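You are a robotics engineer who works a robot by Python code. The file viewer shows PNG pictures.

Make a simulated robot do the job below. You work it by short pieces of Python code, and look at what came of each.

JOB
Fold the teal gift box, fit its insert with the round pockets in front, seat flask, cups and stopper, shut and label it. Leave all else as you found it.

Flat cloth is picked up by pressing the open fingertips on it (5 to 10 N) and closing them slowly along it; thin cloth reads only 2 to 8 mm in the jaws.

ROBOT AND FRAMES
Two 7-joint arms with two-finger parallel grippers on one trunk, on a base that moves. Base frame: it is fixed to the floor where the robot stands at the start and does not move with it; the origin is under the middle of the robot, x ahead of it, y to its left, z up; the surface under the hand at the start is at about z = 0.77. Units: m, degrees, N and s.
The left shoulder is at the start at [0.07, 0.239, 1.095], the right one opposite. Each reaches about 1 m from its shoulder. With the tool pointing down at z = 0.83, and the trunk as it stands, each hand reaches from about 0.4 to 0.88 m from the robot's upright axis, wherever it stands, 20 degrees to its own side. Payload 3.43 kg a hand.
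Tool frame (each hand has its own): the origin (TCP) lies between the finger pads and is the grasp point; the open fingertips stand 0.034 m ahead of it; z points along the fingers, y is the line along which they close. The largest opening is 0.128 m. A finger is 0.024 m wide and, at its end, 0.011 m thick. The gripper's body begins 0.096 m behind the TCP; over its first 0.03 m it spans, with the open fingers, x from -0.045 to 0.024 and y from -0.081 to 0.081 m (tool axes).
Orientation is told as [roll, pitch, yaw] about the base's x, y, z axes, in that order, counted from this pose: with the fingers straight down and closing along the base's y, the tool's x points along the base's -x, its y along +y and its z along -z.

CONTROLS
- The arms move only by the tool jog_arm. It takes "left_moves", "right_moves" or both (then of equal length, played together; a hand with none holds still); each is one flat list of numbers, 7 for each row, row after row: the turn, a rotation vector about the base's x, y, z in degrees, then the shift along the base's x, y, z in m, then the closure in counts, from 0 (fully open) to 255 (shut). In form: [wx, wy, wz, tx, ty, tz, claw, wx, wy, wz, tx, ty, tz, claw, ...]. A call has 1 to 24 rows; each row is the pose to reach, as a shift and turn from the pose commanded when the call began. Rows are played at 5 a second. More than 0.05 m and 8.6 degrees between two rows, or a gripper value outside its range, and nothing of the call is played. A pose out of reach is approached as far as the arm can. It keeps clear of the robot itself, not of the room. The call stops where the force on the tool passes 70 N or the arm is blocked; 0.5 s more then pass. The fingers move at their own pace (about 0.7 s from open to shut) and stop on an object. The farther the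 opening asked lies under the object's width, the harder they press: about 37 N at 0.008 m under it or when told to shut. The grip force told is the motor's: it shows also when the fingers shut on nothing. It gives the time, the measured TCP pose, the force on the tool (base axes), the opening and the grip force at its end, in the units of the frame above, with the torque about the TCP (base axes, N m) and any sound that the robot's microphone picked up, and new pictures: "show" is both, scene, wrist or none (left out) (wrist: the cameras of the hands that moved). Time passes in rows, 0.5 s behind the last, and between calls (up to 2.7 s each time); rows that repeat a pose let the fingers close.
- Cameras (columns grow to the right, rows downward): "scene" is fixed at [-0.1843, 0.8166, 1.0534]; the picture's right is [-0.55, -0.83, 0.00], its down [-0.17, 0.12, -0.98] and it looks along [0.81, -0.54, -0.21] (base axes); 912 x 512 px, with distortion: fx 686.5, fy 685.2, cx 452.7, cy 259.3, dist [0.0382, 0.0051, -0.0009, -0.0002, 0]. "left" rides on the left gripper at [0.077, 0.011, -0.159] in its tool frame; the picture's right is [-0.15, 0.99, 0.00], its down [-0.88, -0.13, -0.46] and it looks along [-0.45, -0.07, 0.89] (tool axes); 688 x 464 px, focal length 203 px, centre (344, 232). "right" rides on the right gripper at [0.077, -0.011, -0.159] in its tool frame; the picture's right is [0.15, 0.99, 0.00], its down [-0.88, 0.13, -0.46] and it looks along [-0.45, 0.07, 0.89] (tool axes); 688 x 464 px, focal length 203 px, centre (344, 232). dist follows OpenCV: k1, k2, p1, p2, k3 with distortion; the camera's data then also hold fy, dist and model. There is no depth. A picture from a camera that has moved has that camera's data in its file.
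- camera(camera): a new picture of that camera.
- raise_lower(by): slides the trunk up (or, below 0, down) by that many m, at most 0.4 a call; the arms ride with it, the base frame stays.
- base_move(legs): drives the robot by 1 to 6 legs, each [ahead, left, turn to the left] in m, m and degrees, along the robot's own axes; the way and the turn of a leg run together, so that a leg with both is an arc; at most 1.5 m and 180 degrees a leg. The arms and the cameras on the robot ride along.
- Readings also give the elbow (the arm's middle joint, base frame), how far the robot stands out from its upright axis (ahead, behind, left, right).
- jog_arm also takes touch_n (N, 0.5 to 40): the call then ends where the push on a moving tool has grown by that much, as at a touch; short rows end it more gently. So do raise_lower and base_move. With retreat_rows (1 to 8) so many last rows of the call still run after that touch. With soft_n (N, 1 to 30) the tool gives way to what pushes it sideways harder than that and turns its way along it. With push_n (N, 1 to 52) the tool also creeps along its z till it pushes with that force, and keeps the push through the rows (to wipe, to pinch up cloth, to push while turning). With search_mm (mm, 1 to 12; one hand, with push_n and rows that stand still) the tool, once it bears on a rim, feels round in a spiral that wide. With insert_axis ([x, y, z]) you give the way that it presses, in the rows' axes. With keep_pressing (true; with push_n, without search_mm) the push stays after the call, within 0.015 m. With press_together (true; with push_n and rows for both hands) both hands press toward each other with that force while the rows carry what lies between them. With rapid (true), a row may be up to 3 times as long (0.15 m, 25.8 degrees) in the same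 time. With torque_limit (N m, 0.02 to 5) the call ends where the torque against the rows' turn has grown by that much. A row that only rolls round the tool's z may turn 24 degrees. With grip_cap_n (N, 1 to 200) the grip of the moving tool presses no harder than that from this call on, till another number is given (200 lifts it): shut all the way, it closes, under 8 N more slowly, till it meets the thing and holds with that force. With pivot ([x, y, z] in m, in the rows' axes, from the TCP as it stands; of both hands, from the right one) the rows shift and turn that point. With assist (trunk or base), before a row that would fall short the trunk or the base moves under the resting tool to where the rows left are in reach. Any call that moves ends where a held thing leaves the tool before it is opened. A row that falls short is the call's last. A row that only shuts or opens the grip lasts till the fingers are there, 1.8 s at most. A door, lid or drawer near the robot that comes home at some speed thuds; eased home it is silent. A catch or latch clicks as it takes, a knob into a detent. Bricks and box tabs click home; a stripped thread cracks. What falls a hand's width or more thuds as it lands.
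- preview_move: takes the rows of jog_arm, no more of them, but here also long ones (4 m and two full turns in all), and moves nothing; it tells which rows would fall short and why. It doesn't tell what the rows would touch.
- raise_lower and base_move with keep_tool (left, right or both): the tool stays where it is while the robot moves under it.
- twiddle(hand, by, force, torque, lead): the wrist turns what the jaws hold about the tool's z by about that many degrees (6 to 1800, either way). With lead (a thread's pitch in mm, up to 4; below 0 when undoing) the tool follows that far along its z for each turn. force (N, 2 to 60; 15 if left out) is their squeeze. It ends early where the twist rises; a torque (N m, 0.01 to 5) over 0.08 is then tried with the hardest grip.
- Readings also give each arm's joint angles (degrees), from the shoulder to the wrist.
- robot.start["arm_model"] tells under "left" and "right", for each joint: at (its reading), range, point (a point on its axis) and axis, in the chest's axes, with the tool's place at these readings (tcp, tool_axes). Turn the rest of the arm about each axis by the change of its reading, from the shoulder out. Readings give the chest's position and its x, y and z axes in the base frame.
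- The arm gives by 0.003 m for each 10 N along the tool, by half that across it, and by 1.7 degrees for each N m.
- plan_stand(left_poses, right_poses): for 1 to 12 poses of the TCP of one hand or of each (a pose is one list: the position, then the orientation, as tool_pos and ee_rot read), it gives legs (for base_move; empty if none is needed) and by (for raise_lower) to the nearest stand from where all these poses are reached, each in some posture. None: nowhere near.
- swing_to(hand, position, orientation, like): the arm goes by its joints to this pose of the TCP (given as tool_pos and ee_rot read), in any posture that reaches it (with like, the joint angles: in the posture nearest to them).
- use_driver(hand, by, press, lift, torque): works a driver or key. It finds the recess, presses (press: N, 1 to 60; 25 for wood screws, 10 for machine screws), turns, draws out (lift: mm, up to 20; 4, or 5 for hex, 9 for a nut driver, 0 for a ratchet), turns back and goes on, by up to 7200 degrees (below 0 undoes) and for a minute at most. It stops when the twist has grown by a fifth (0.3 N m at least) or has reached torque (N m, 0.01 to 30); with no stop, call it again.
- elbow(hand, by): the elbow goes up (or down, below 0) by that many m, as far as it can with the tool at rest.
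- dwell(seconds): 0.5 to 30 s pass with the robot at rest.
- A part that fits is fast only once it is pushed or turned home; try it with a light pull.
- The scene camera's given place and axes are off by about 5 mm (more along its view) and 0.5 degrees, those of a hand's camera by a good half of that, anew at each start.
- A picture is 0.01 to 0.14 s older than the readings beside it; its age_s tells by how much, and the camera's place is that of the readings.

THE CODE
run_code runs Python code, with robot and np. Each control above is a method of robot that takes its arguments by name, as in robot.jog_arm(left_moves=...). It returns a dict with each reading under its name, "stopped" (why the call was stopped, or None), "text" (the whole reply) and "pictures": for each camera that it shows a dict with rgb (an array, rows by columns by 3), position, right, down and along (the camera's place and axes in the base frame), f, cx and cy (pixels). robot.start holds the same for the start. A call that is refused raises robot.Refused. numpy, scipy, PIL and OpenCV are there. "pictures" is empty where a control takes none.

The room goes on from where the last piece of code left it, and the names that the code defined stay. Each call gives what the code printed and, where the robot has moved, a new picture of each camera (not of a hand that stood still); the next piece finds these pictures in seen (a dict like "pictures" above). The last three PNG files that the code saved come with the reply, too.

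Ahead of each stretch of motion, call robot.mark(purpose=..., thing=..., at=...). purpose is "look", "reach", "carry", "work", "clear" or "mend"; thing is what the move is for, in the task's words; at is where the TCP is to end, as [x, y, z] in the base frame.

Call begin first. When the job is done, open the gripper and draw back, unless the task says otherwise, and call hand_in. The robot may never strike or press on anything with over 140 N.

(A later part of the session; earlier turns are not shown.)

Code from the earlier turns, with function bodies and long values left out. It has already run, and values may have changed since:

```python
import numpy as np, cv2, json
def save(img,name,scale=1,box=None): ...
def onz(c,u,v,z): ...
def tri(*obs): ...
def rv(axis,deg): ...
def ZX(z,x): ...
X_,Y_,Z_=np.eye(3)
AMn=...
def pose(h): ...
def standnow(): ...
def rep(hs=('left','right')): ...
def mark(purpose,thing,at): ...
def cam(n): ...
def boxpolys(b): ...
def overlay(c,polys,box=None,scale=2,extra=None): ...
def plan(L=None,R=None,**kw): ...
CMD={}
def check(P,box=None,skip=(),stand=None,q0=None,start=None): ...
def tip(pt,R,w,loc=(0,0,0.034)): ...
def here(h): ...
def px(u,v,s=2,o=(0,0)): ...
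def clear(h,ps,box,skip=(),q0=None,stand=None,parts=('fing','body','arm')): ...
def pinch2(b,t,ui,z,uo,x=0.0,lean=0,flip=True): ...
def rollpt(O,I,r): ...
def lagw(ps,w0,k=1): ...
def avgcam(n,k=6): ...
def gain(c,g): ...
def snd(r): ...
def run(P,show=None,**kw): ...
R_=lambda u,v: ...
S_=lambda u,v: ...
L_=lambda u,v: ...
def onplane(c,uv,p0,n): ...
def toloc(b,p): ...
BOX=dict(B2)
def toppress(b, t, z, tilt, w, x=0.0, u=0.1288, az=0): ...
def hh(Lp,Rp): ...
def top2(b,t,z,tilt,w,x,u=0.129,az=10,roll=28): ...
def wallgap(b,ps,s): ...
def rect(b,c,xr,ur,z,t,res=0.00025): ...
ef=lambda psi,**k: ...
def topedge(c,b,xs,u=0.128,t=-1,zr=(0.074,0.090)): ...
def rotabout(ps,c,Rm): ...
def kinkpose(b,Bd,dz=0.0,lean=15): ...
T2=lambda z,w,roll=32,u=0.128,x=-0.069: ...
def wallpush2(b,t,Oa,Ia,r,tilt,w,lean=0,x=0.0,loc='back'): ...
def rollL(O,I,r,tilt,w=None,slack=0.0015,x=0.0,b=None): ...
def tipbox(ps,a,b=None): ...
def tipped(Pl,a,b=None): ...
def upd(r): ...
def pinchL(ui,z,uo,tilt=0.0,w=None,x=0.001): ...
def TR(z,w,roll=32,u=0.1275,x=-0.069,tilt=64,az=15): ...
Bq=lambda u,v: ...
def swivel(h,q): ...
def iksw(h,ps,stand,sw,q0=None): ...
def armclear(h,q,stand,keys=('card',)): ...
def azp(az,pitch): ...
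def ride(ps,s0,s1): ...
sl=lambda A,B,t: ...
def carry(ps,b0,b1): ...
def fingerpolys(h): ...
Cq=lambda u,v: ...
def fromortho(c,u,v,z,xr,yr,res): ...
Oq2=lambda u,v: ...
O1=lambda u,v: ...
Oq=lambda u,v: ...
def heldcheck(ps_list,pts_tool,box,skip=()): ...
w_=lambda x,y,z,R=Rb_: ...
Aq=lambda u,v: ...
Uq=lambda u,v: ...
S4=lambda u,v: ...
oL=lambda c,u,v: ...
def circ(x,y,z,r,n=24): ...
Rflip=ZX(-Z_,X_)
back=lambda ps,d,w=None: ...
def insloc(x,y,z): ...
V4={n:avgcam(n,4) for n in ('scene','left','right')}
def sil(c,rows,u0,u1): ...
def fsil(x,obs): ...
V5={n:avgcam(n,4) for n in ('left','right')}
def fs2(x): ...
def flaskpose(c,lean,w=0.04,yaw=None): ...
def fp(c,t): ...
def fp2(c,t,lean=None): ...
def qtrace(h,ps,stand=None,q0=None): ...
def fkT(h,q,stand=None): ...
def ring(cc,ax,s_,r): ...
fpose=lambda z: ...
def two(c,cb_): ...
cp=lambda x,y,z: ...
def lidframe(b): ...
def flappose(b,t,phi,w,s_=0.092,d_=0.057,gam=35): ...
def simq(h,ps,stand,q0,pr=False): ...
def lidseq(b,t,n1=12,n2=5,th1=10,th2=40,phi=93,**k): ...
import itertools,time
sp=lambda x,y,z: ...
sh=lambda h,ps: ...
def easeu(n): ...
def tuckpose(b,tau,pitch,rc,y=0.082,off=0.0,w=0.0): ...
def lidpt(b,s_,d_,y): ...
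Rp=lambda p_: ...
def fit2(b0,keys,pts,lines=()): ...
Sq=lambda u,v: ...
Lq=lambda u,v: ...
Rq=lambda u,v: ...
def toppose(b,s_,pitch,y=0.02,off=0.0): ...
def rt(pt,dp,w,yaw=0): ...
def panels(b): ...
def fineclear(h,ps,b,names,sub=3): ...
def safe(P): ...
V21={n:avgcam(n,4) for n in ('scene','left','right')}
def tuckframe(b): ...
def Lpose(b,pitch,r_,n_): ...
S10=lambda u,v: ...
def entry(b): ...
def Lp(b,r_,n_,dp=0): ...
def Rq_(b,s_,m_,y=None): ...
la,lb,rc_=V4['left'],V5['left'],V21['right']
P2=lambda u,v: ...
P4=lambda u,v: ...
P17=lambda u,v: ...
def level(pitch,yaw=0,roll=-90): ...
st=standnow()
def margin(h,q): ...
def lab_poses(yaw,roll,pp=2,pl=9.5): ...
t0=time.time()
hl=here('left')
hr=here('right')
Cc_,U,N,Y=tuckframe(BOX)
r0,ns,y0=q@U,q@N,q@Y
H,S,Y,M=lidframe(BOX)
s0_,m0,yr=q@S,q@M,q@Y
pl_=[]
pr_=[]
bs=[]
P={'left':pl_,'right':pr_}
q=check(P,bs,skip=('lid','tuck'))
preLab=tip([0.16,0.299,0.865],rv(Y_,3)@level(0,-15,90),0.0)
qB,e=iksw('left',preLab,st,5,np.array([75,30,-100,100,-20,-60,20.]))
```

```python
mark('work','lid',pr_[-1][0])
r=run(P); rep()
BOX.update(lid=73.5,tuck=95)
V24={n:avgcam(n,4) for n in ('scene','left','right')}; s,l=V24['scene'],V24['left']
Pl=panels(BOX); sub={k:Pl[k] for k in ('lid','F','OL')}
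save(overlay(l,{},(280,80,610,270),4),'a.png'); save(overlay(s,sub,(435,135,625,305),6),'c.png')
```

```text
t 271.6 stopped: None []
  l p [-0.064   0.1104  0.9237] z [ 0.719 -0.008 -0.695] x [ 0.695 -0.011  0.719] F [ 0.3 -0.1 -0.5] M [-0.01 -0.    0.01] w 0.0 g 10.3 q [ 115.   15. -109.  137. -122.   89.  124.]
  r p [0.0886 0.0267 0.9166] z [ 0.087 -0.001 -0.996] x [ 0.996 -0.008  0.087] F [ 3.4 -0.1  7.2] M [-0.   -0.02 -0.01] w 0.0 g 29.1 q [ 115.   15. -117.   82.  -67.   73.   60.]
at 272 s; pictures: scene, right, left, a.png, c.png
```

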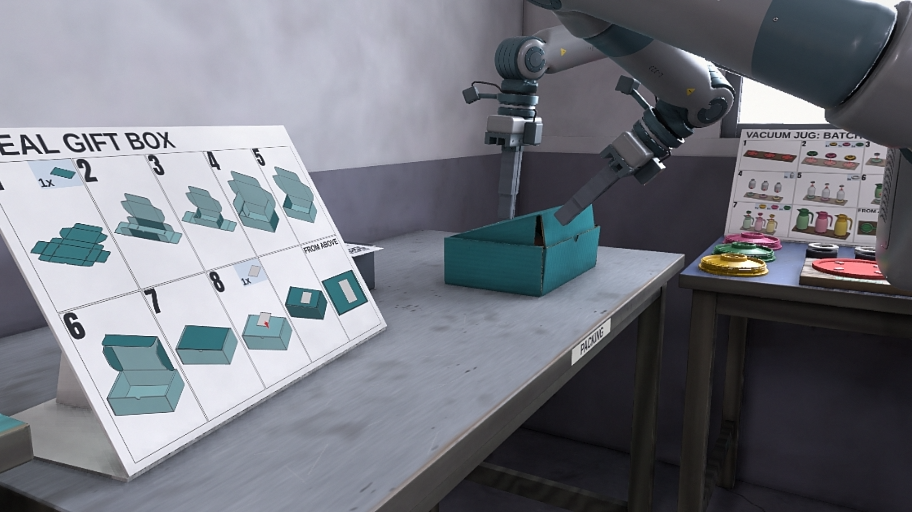

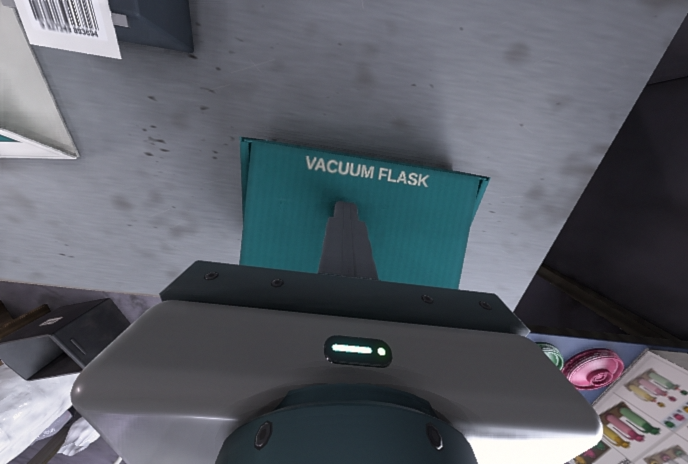

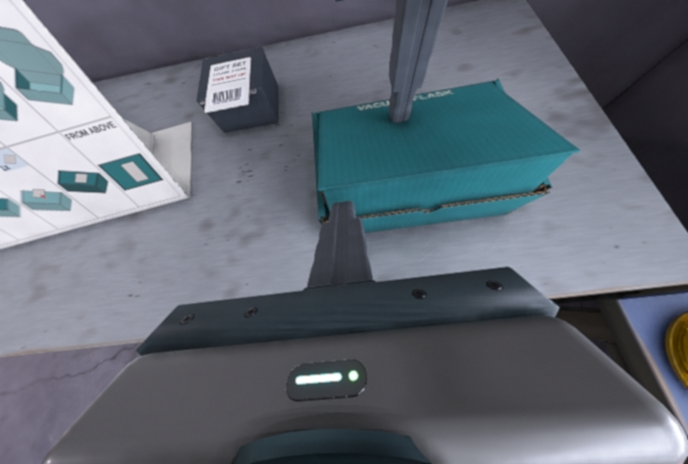

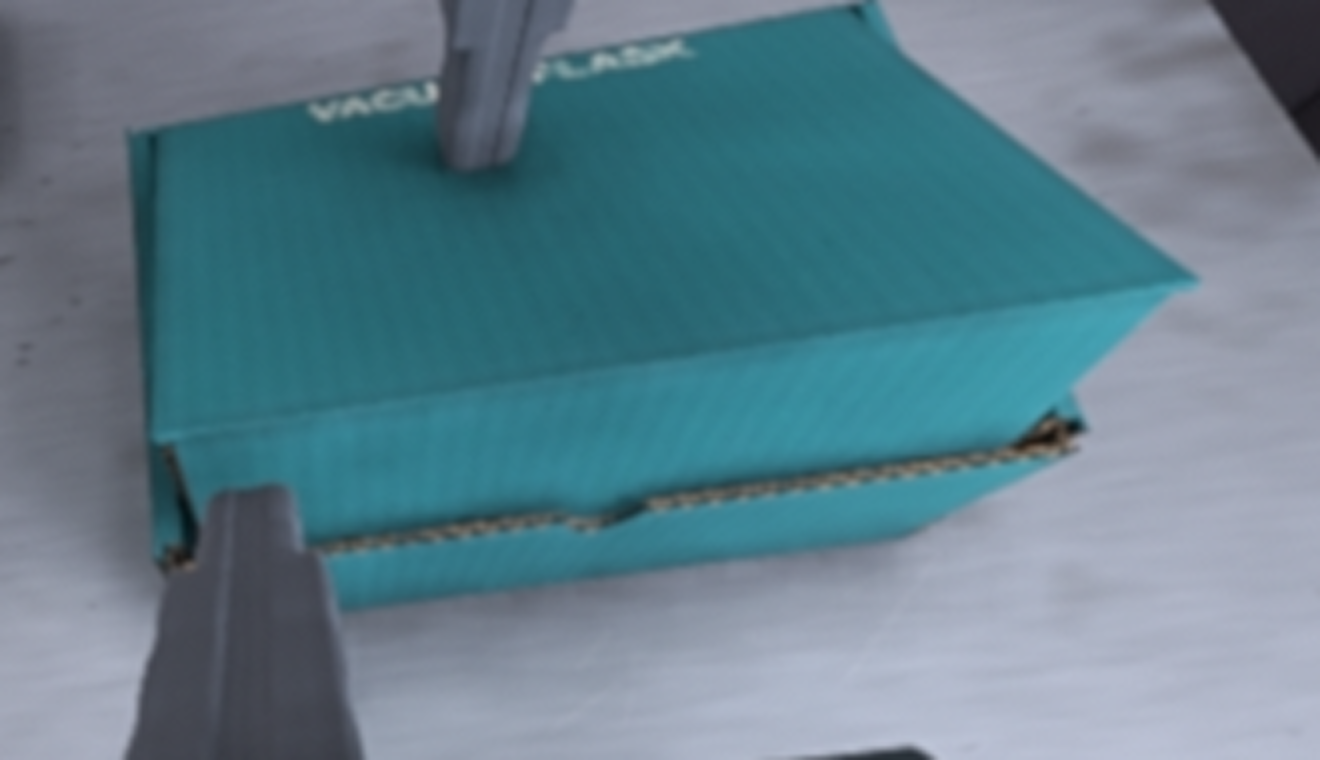

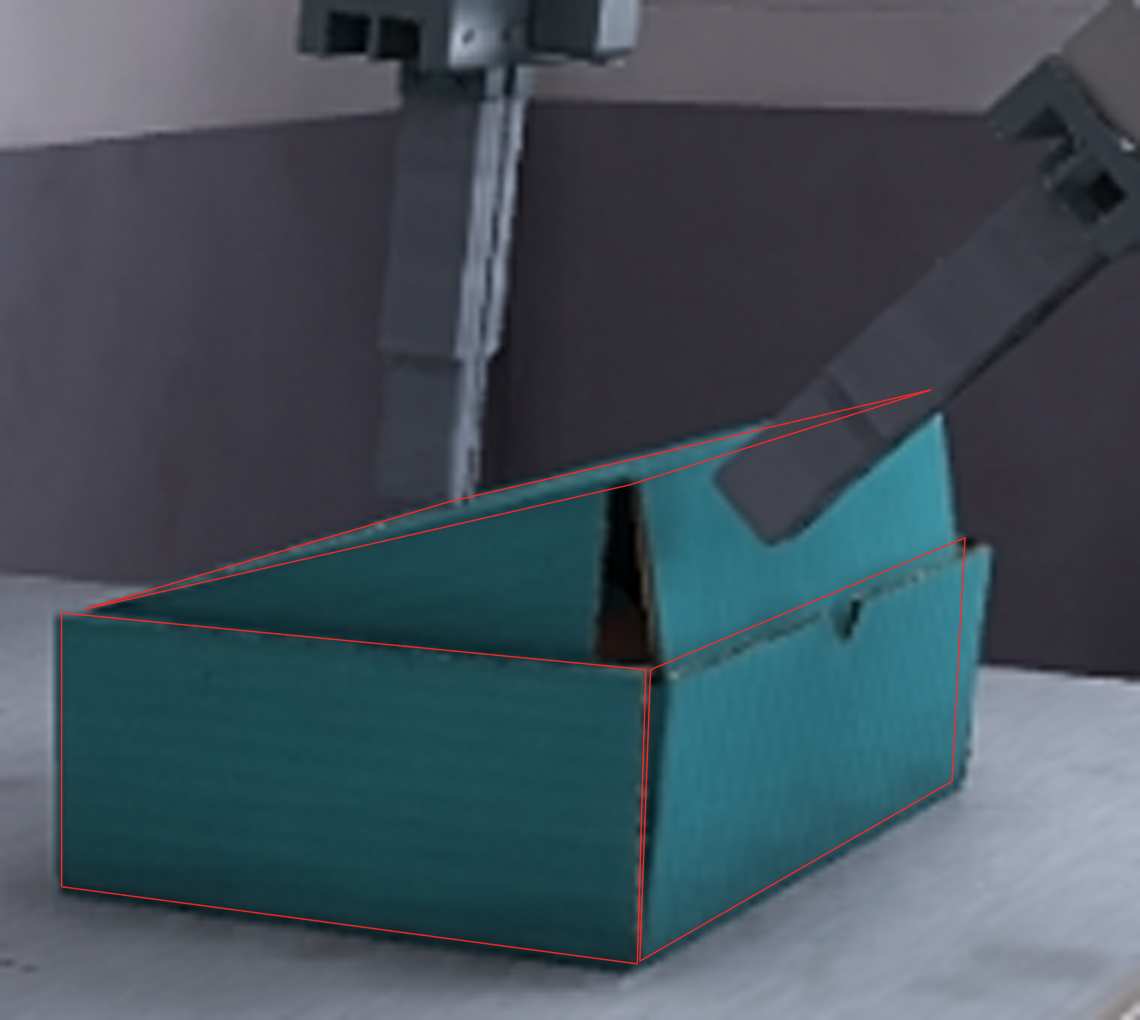

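```python
CMD.clear(); hr=here('right'); H,S,Y,M=lidframe(BOX); q=hr[0]+hr[1]@[-0.012,0,0.034]-H; s0_,m0,yr=q@S,q@M,q@Y; print(s0_,m0,yr)
pr_=[Rq_({**BOX,'lid':lid},s0_,m0) for lid in (77,81,85,88,90.3)]
mark('work','lid',pr_[-1][0])
r=run({'right':pr_},touch_n=14); rep()
BOX.update(lid=89.5,tuck=90)
V25={n:avgcam(n,4) for n in ('scene','left','right')}; s,l=V25['scene'],V25['left']
Pl=panels(BOX); sub={k:Pl[k] for k in ('lid','F','OL')}
save(overlay(l,{},(280,80,610,270),4),'a.png'); save(overlay(s,{},(435,175,625,305),6),'b.png'); save(overlay(s,sub,(435,175,625,305),6),'c.png')
```

```text
0.07362286143616212 -0.0030098874735687733 0.02174412404157894
t 273.1 stopped: None []
  l p [-0.064   0.1105  0.9239] z [ 0.719 -0.007 -0.695] x [ 0.695 -0.01   0.719] F [ 0.2 -0.2 -0.7] M [-0.01 -0.    0.01] w 0.0 g 10.7 q [ 115.   15. -109.  137. -122.   89.  124.]
  r p [0.0859 0.0281 0.8954] z [ 0.087 -0.001 -0.996] x [ 0.996 -0.008  0.087] F [ 2.7 -2.3  6.6] M [-0.07 -0.01  0.02] w 0.0 g 29.2 q [ 114.   15. -118.   84.  -68.   70.   61.]
at 273 s; pictures: scene, right, a.png, b.png, c.png
```

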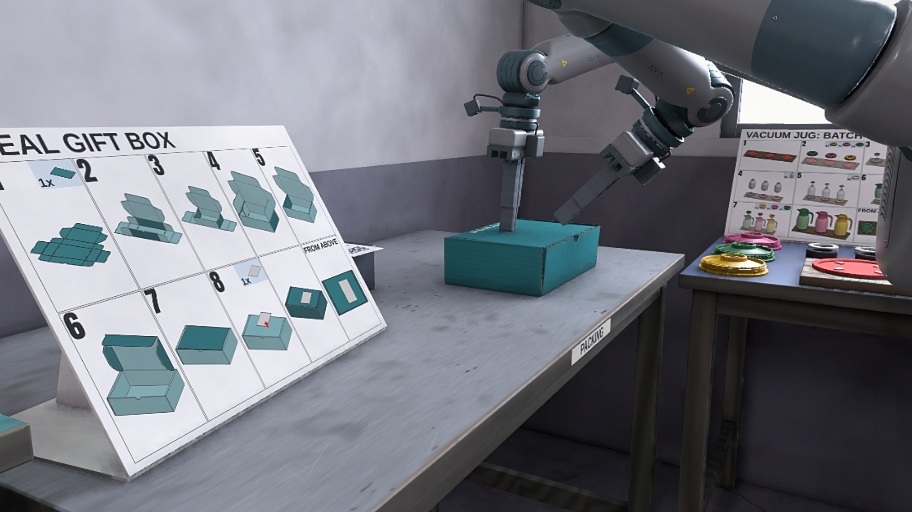

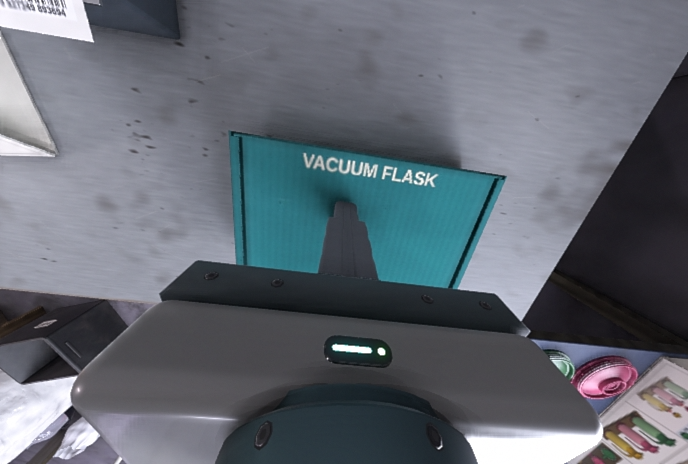

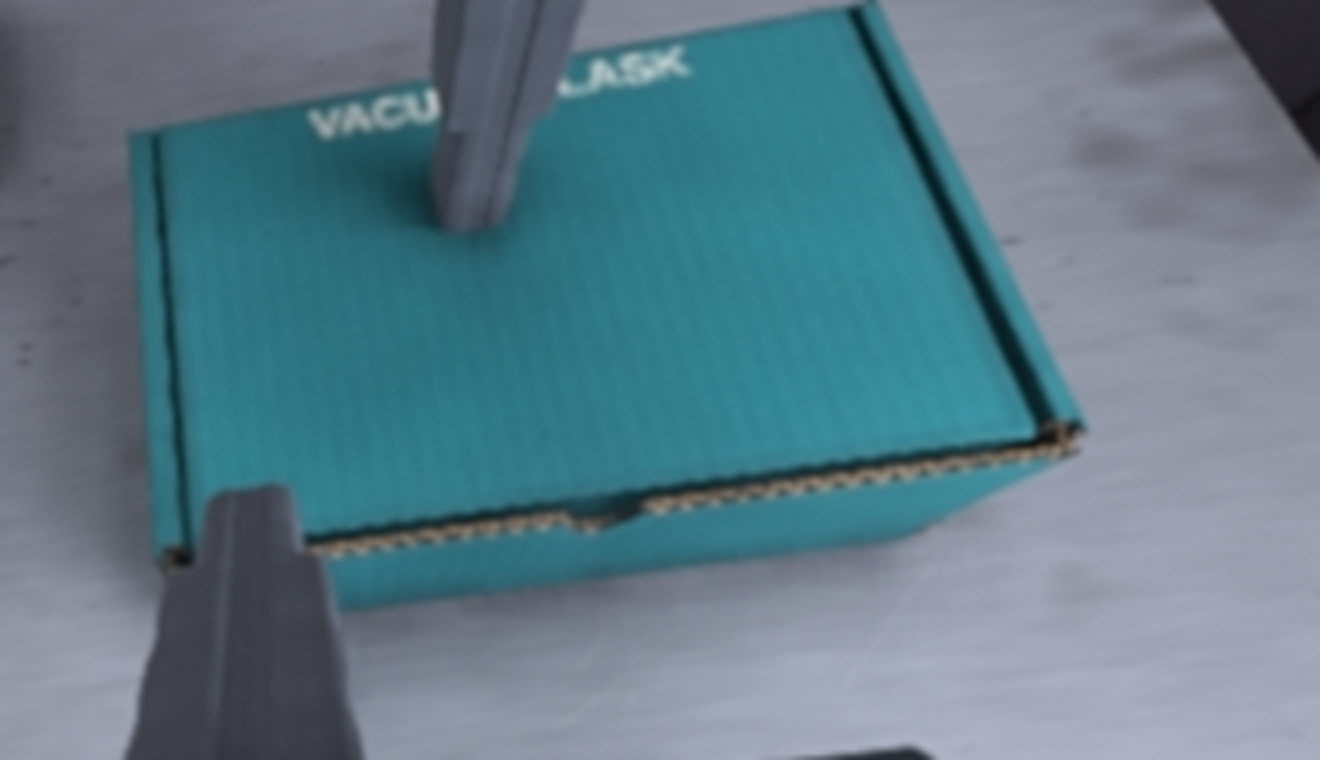

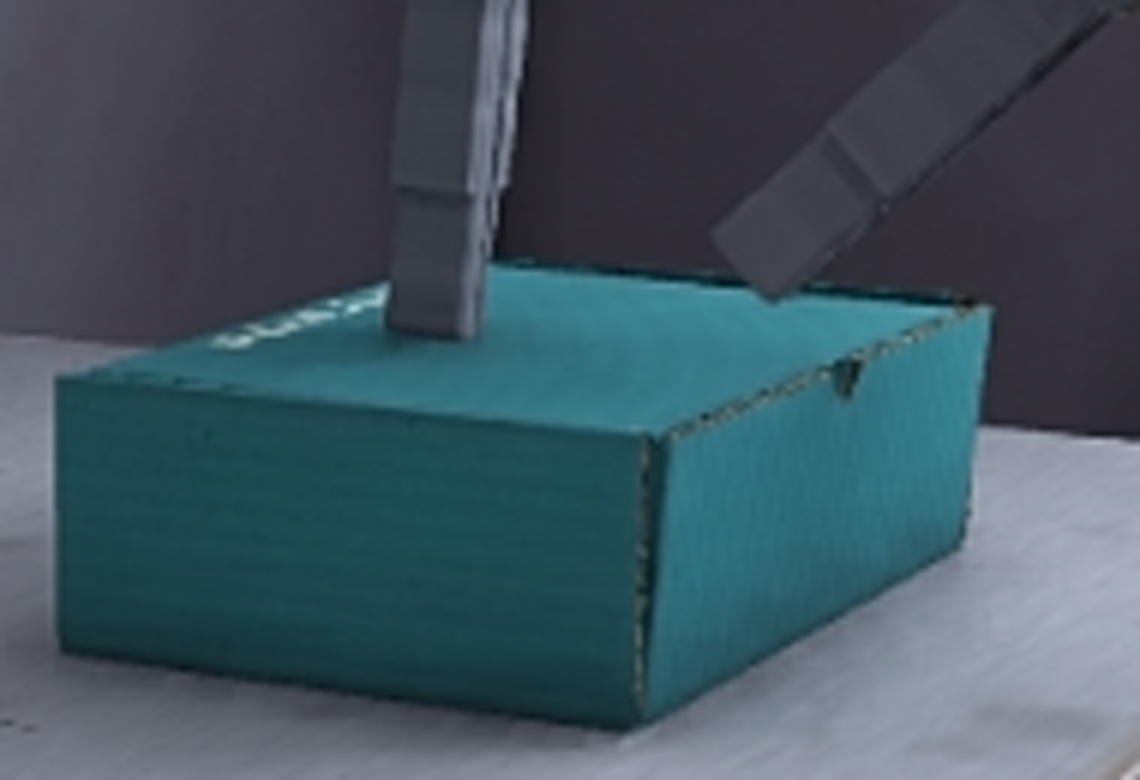

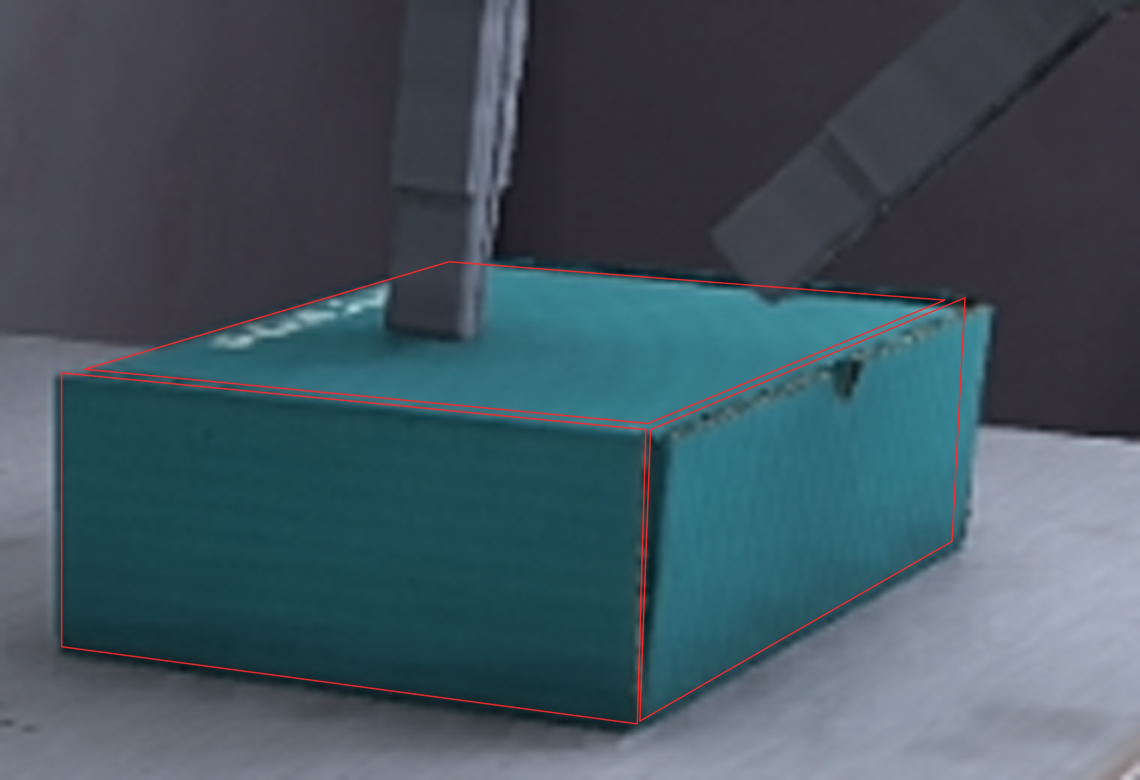

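```python
cs=cam('scene'); cl=cam('left'); cr=cam('right')
save(cs['rgb'],'s.png',1.5); save(cl['rgb'],'l.png',1.6); save(cr['rgb'],'r.png',1.6)
```

```text
at 273 s; pictures: s.png, l.png, r.png
```

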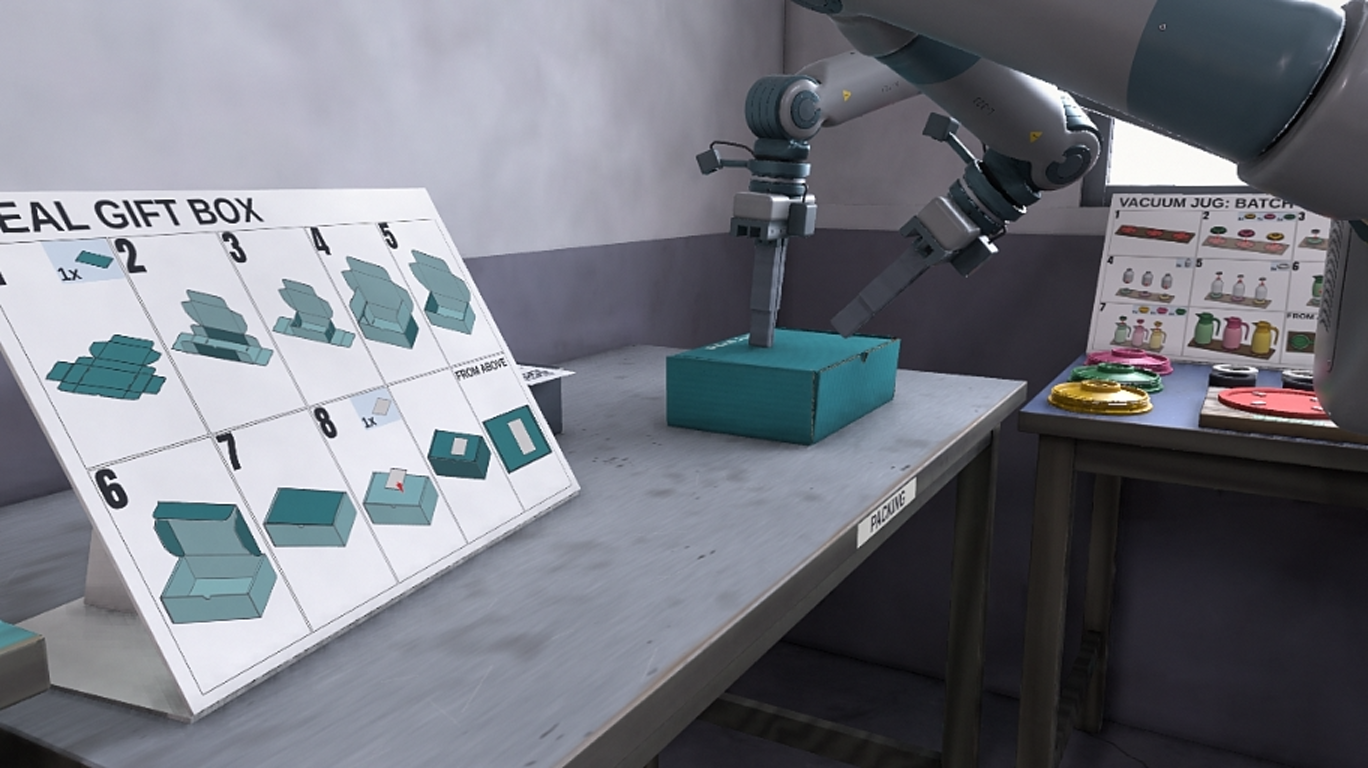

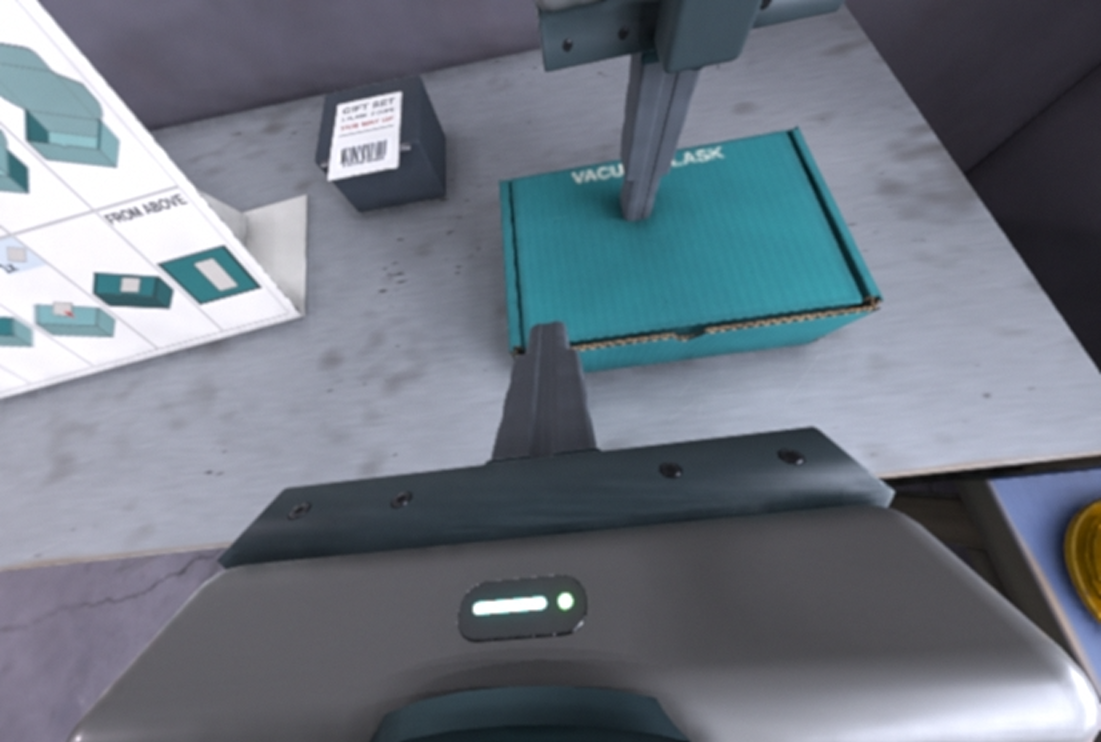

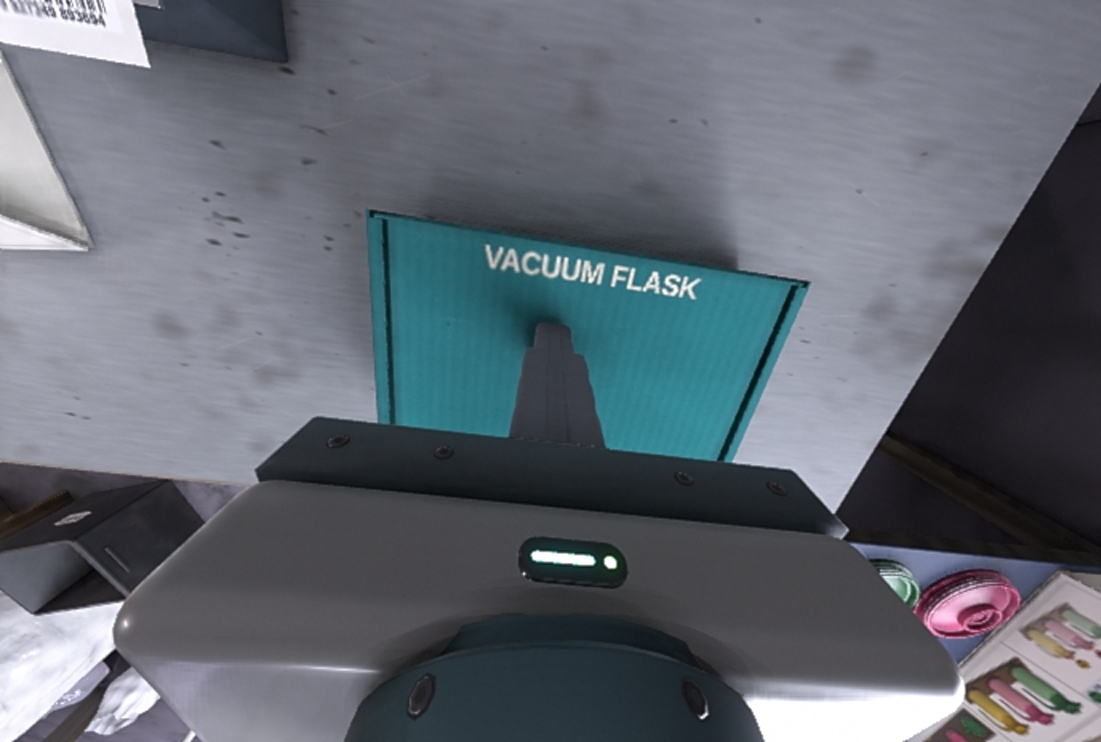

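```python
cs=avgcam('scene',6); cl=avgcam('left',6)
save(cs['rgb'],'s.png',6,(430,200,620,310))
save(cs['rgb'],'s2.png',6,(200,230,400,370))
save(cl['rgb'],'l.png',4,(300,160,570,260))
rep()
```

```text
t 273.1 stopped: None []
  l p [-0.064   0.1105  0.9239] z [ 0.719 -0.007 -0.695] x [ 0.695 -0.01   0.719] F [ 0.2 -0.2 -0.7] M [-0.01 -0.    0.01] w 0.0 g 10.7 q [ 115.   15. -109.  137. -122.   89.  124.]
  r p [0.0859 0.0281 0.8954] z [ 0.087 -0.001 -0.996] x [ 0.996 -0.008  0.087] F [ 2.7 -2.3  6.6] M [-0.07 -0.01  0.02] w 0.0 g 29.2 q [ 114.   15. -118.   84.  -68.   70.   61.]
at 273 s; pictures: s.png, s2.png, l.png
```

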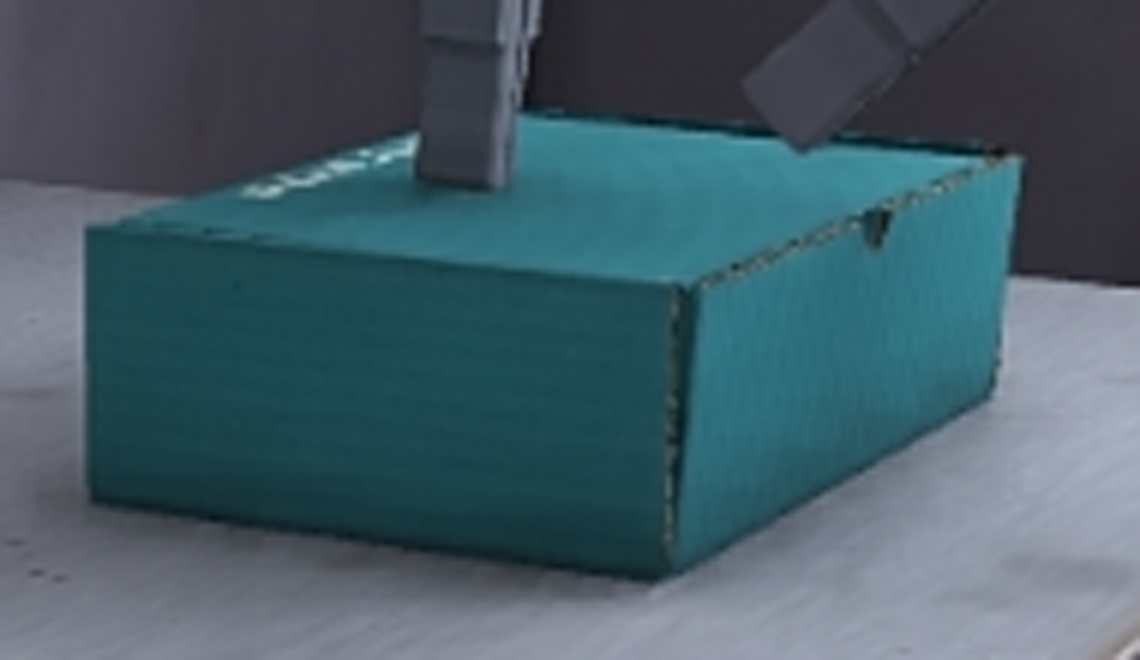

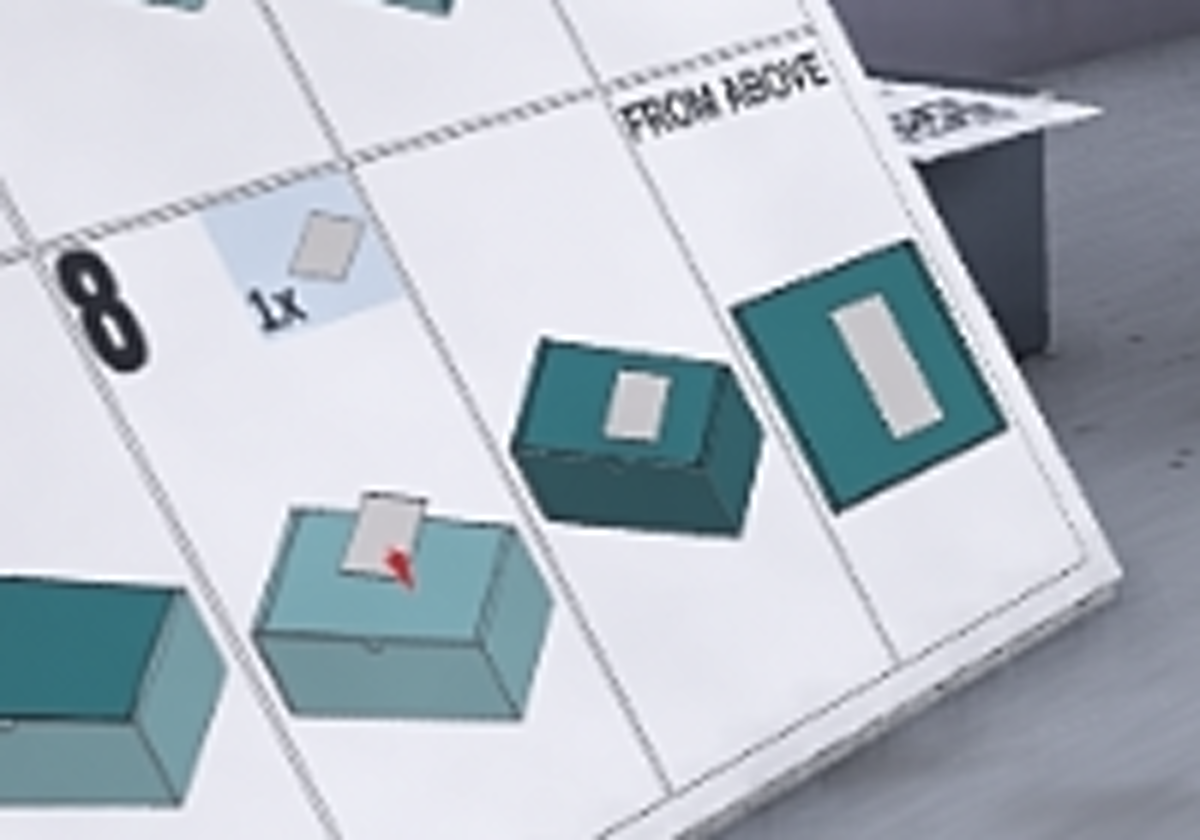

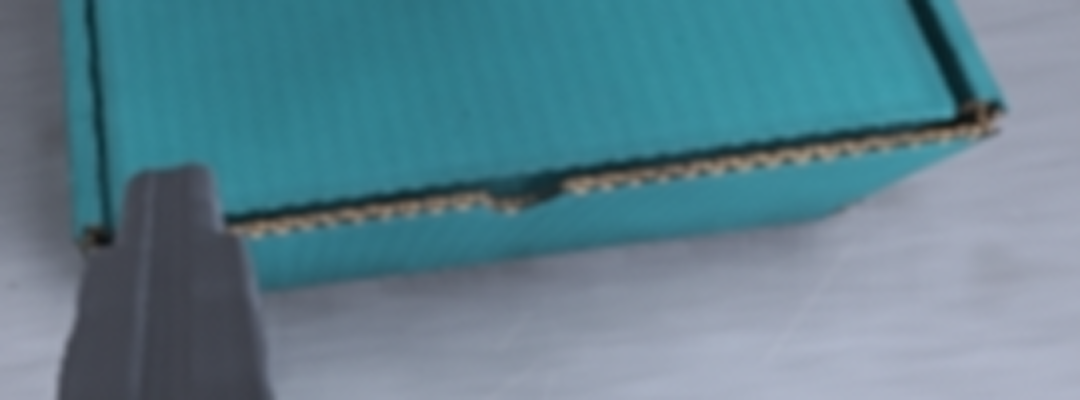

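```python
b=dict(BOX); b['F']=86
pl=boxpolys(b)
save(overlay(cl,{k:pl[k] for k in ('F','lid')},(300,90,570,260),4),'l.png')
save(overlay(cs,{k:pl[k] for k in ('F','lid','OL')},(430,200,620,310),6),'s.png')
print(BOX, pl['F'].round(4), pl['lid'].round(4))
for u,v in [(300,226),(480,203),(600,186),(950,134)]:
    print(onz(cl,px(u,v,4,(300,160)),0.860).round(4))
pL,RL_=pose('left')
Rp=rv(Z_,-0.7)@rv(Y_,-(90-42))@Rflip
A1=tip([-0.046,0.07,0.872],Rp,0.0,loc=(0.012,0,0.034))
A2=tip([-0.0345,0.040,0.850],Rp,0.0,loc=(0.012,0,0.034))
A15=tip([-0.043,0.045,0.853],Rp,0.0,loc=(0.012,0,0.034))
P=plan(L=[A1,A15,A2],dp=0.025)
print(safe(P)); check(P,b); qtrace('left',P['left'])
fineclear('left',[here('left')]+P['left'],b,['F','lid'])
```

```text
{'x': 0.06293254836329998, 'y': 0.005240799022960794, 'z': 0.781, 'F': 89.56031900295446, 'B': 90.5, 'lid': 89.5, 'yaw': -0.7010537083365669, 'FL': 89, 'FR': 90, 'BL': 89, 'BR': 90, 'DR': 93, 'OR': 90, 'IR': 180, 'OL': 90, 'IL': 180, 'DL': 88, 'tuck': 90} [[-0.0257 -0.1247  0.781 ]
 [-0.0225  0.1373  0.781 ]
 [-0.0279  0.1374  0.8593]
 [-0.0311 -0.1246  0.8593]] [[ 0.1477 -0.1188  0.8595]
 [ 0.1507  0.1272  0.8595]
 [-0.0192  0.1293  0.8595]
 [-0.0223 -0.1167  0.8595]]
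Traceback (most recent call last):
  File "code206", line 7, in <module>
    print(onz(cl,px(u,v,4,(300,160)),0.860).round(4))
          ~~~^^^^^^^^^^^^^^^^^^^^^^^^^^^^^^
TypeError: onz() missing 1 required positional argument: 'z'
at 273 s; pictures: l.png, s.png
```

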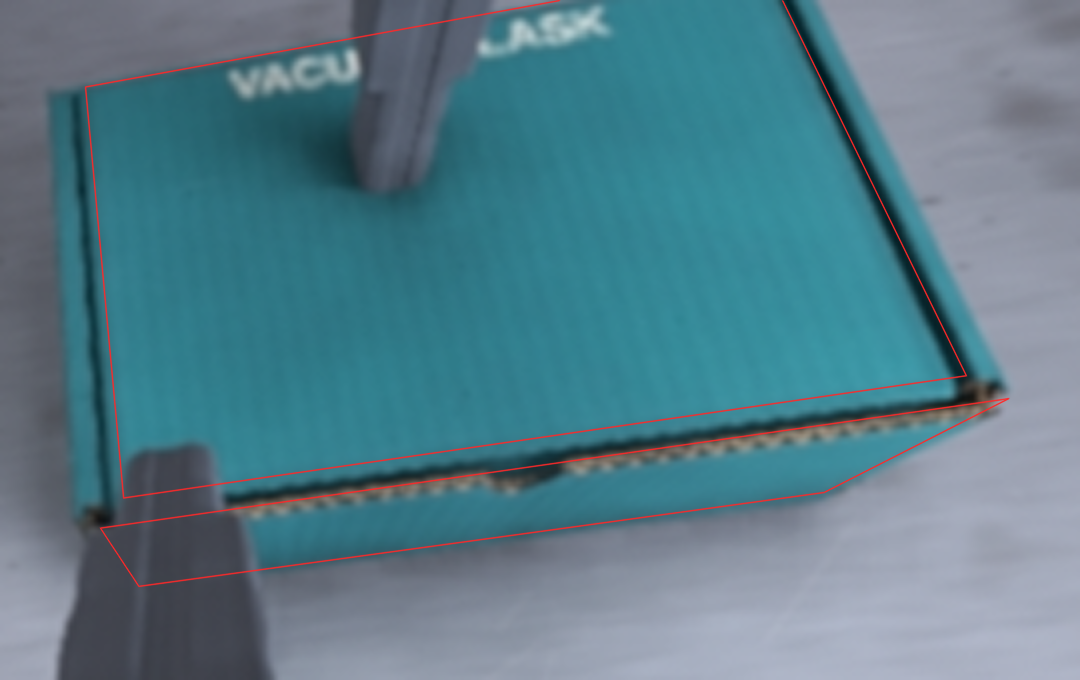

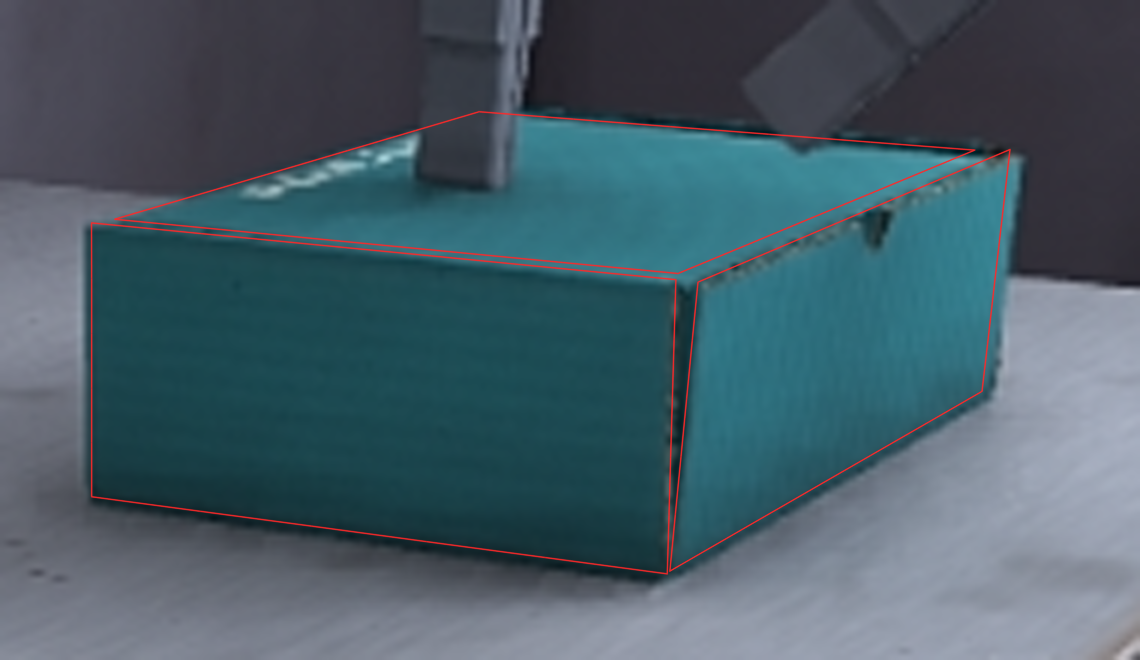

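```python
for u,v in [(300,226),(480,203),(600,186),(950,134)]:
    print(onz(cl,*px(u,v,4,(300,160)),0.860).round(4))
pL,RL_=pose('left')
Rp=rv(Z_,-0.7)@rv(Y_,-(90-42))@Rflip
print(Rp.round(3),RL_.round(3))
A1=tip([-0.046,0.07,0.872],Rp,0.0,loc=(0.012,0,0.034))
A15=tip([-0.043,0.045,0.853],Rp,0.0,loc=(0.012,0,0.034))
A2=tip([-0.0355,0.040,0.850],Rp,0.0,loc=(0.012,0,0.034))
P=plan(L=[A1,A15,A2],dp=0.025)
print(safe(P)); check(P,b); qtrace('left',P['left'])
fineclear('left',[here('left')]+P['left'],b,['F','lid'])
```

```text
[-0.0312  0.0765  0.86  ]
[-0.0326  0.0237  0.86  ]
[-0.0331 -0.0108  0.86  ]
[-0.0335 -0.1075  0.86  ]
[[ 0.669 -0.012  0.743]
 [-0.008 -1.    -0.009]
 [ 0.743  0.    -0.669]] [[ 0.695 -0.012  0.719]
 [-0.01  -1.    -0.007]
 [ 0.719 -0.002 -0.695]]
every row is in reach
True
rows 5 ik {'left': array([0.   , 0.001])} q {'left': array([ 107.,    2., -113.,  129., -129.,   92.,  132.])}
  near: l-fing-b_F 0.007@4, l-fing-b_tuck 0.015@4, l-fing-b_lid 0.018@4
0 [ 113   13 -110  136 -124   90  126] e0.000 sw27 d0.36
1 [ 111    9 -111  135 -126   91  130] e0.000 sw27 d0.36
2 [ 109    6 -112  133 -127   93  132] e0.000 sw27 d0.37
3 [ 108    3 -113  130 -128   92  132] e0.000 sw27 d0.39
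4 [ 107    2 -113  129 -129   92  132] e0.000 sw28 d0.40
1 {'F': 0.0305, 'lid': 0.0368} zmin 0.8812
2 {'F': 0.0236, 'lid': 0.03} zmin 0.8652
3 {'F': 0.0153, 'lid': 0.0233} zmin 0.8498
4 {'F': 0.0084, 'lid': 0.0176} zmin 0.8364
5 {'F': 0.0055, 'lid': 0.0164} zmin 0.8322
at 273 s; pictures: scene
```

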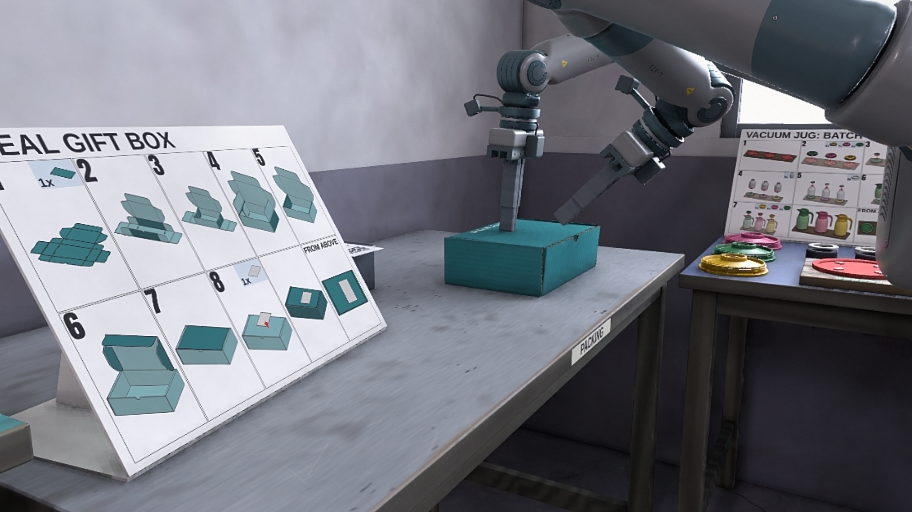

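```python
A3=tip([-0.0245,0.040,0.850],Rp,0.0,loc=(0.012,0,0.034))
mark('reach','front wall of the teal gift box',A2[0])
assert safe(P)
r=run(P); rep()
if not r['stopped']:
    mark('work','front wall of the teal gift box',A3[0])
    P=plan(L=[A3],dp=0.0012,ease=False,sig=0)
    r=run(P,touch_n=7); rep()
    p,R=pose('left'); print('edge',p+R@[0.012,0,0.034])
cs2=avgcam('scene',4); cl2=avgcam('left',3)
save(overlay(cs2,{k:pl[k] for k in ('OL',)},(430,200,620,310),6),'s.png'); save(cl2['rgb'],'l.png',3,(170,90,540,300))
```

```text
every row is in reach
t 274.5 stopped: None []
  l p [-0.0678  0.0411  0.8629] z [ 0.743 -0.009 -0.669] x [ 0.669 -0.005  0.743] F [ 0.1  0.3 -0.5] M [-0.04  0.    0.03] w 0.0 g 10.3 q [ 108.    3. -112.  130. -128.   93.  132.]
  r p [0.0849 0.0266 0.8962] z [ 0.087 -0.001 -0.996] x [ 0.996 -0.008  0.087] F [ 2.2 -1.6  5.6] M [-0.03  0.01 -0.02] w 0.0 g 28.7 q [ 114.   15. -118.   84.  -68.   70.   62.]
t 276.9 stopped: None []
  l p [-0.0599  0.0403  0.8641] z [ 0.741 -0.012 -0.672] x [ 0.672 -0.006  0.741] F [-5.8  0.5  0.5] M [ 0.01  0.05 -0.02] w 0.0 g 10.0 q [ 108.    3. -112.  129. -129.   92.  130.]
  r p [0.0836 0.0273 0.8939] z [ 0.087 -0.001 -0.996] x [ 0.996 -0.008  0.087] F [ 1.7 -1.   5. ] M [ 0.01 -0.04 -0.01] w 0.0 g 29.2 q [ 114.   14. -118.   84.  -68.   70.   62.]
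edge [-0.0266  0.0398  0.8502]
at 277 s; pictures: scene, left, s.png, l.png
```

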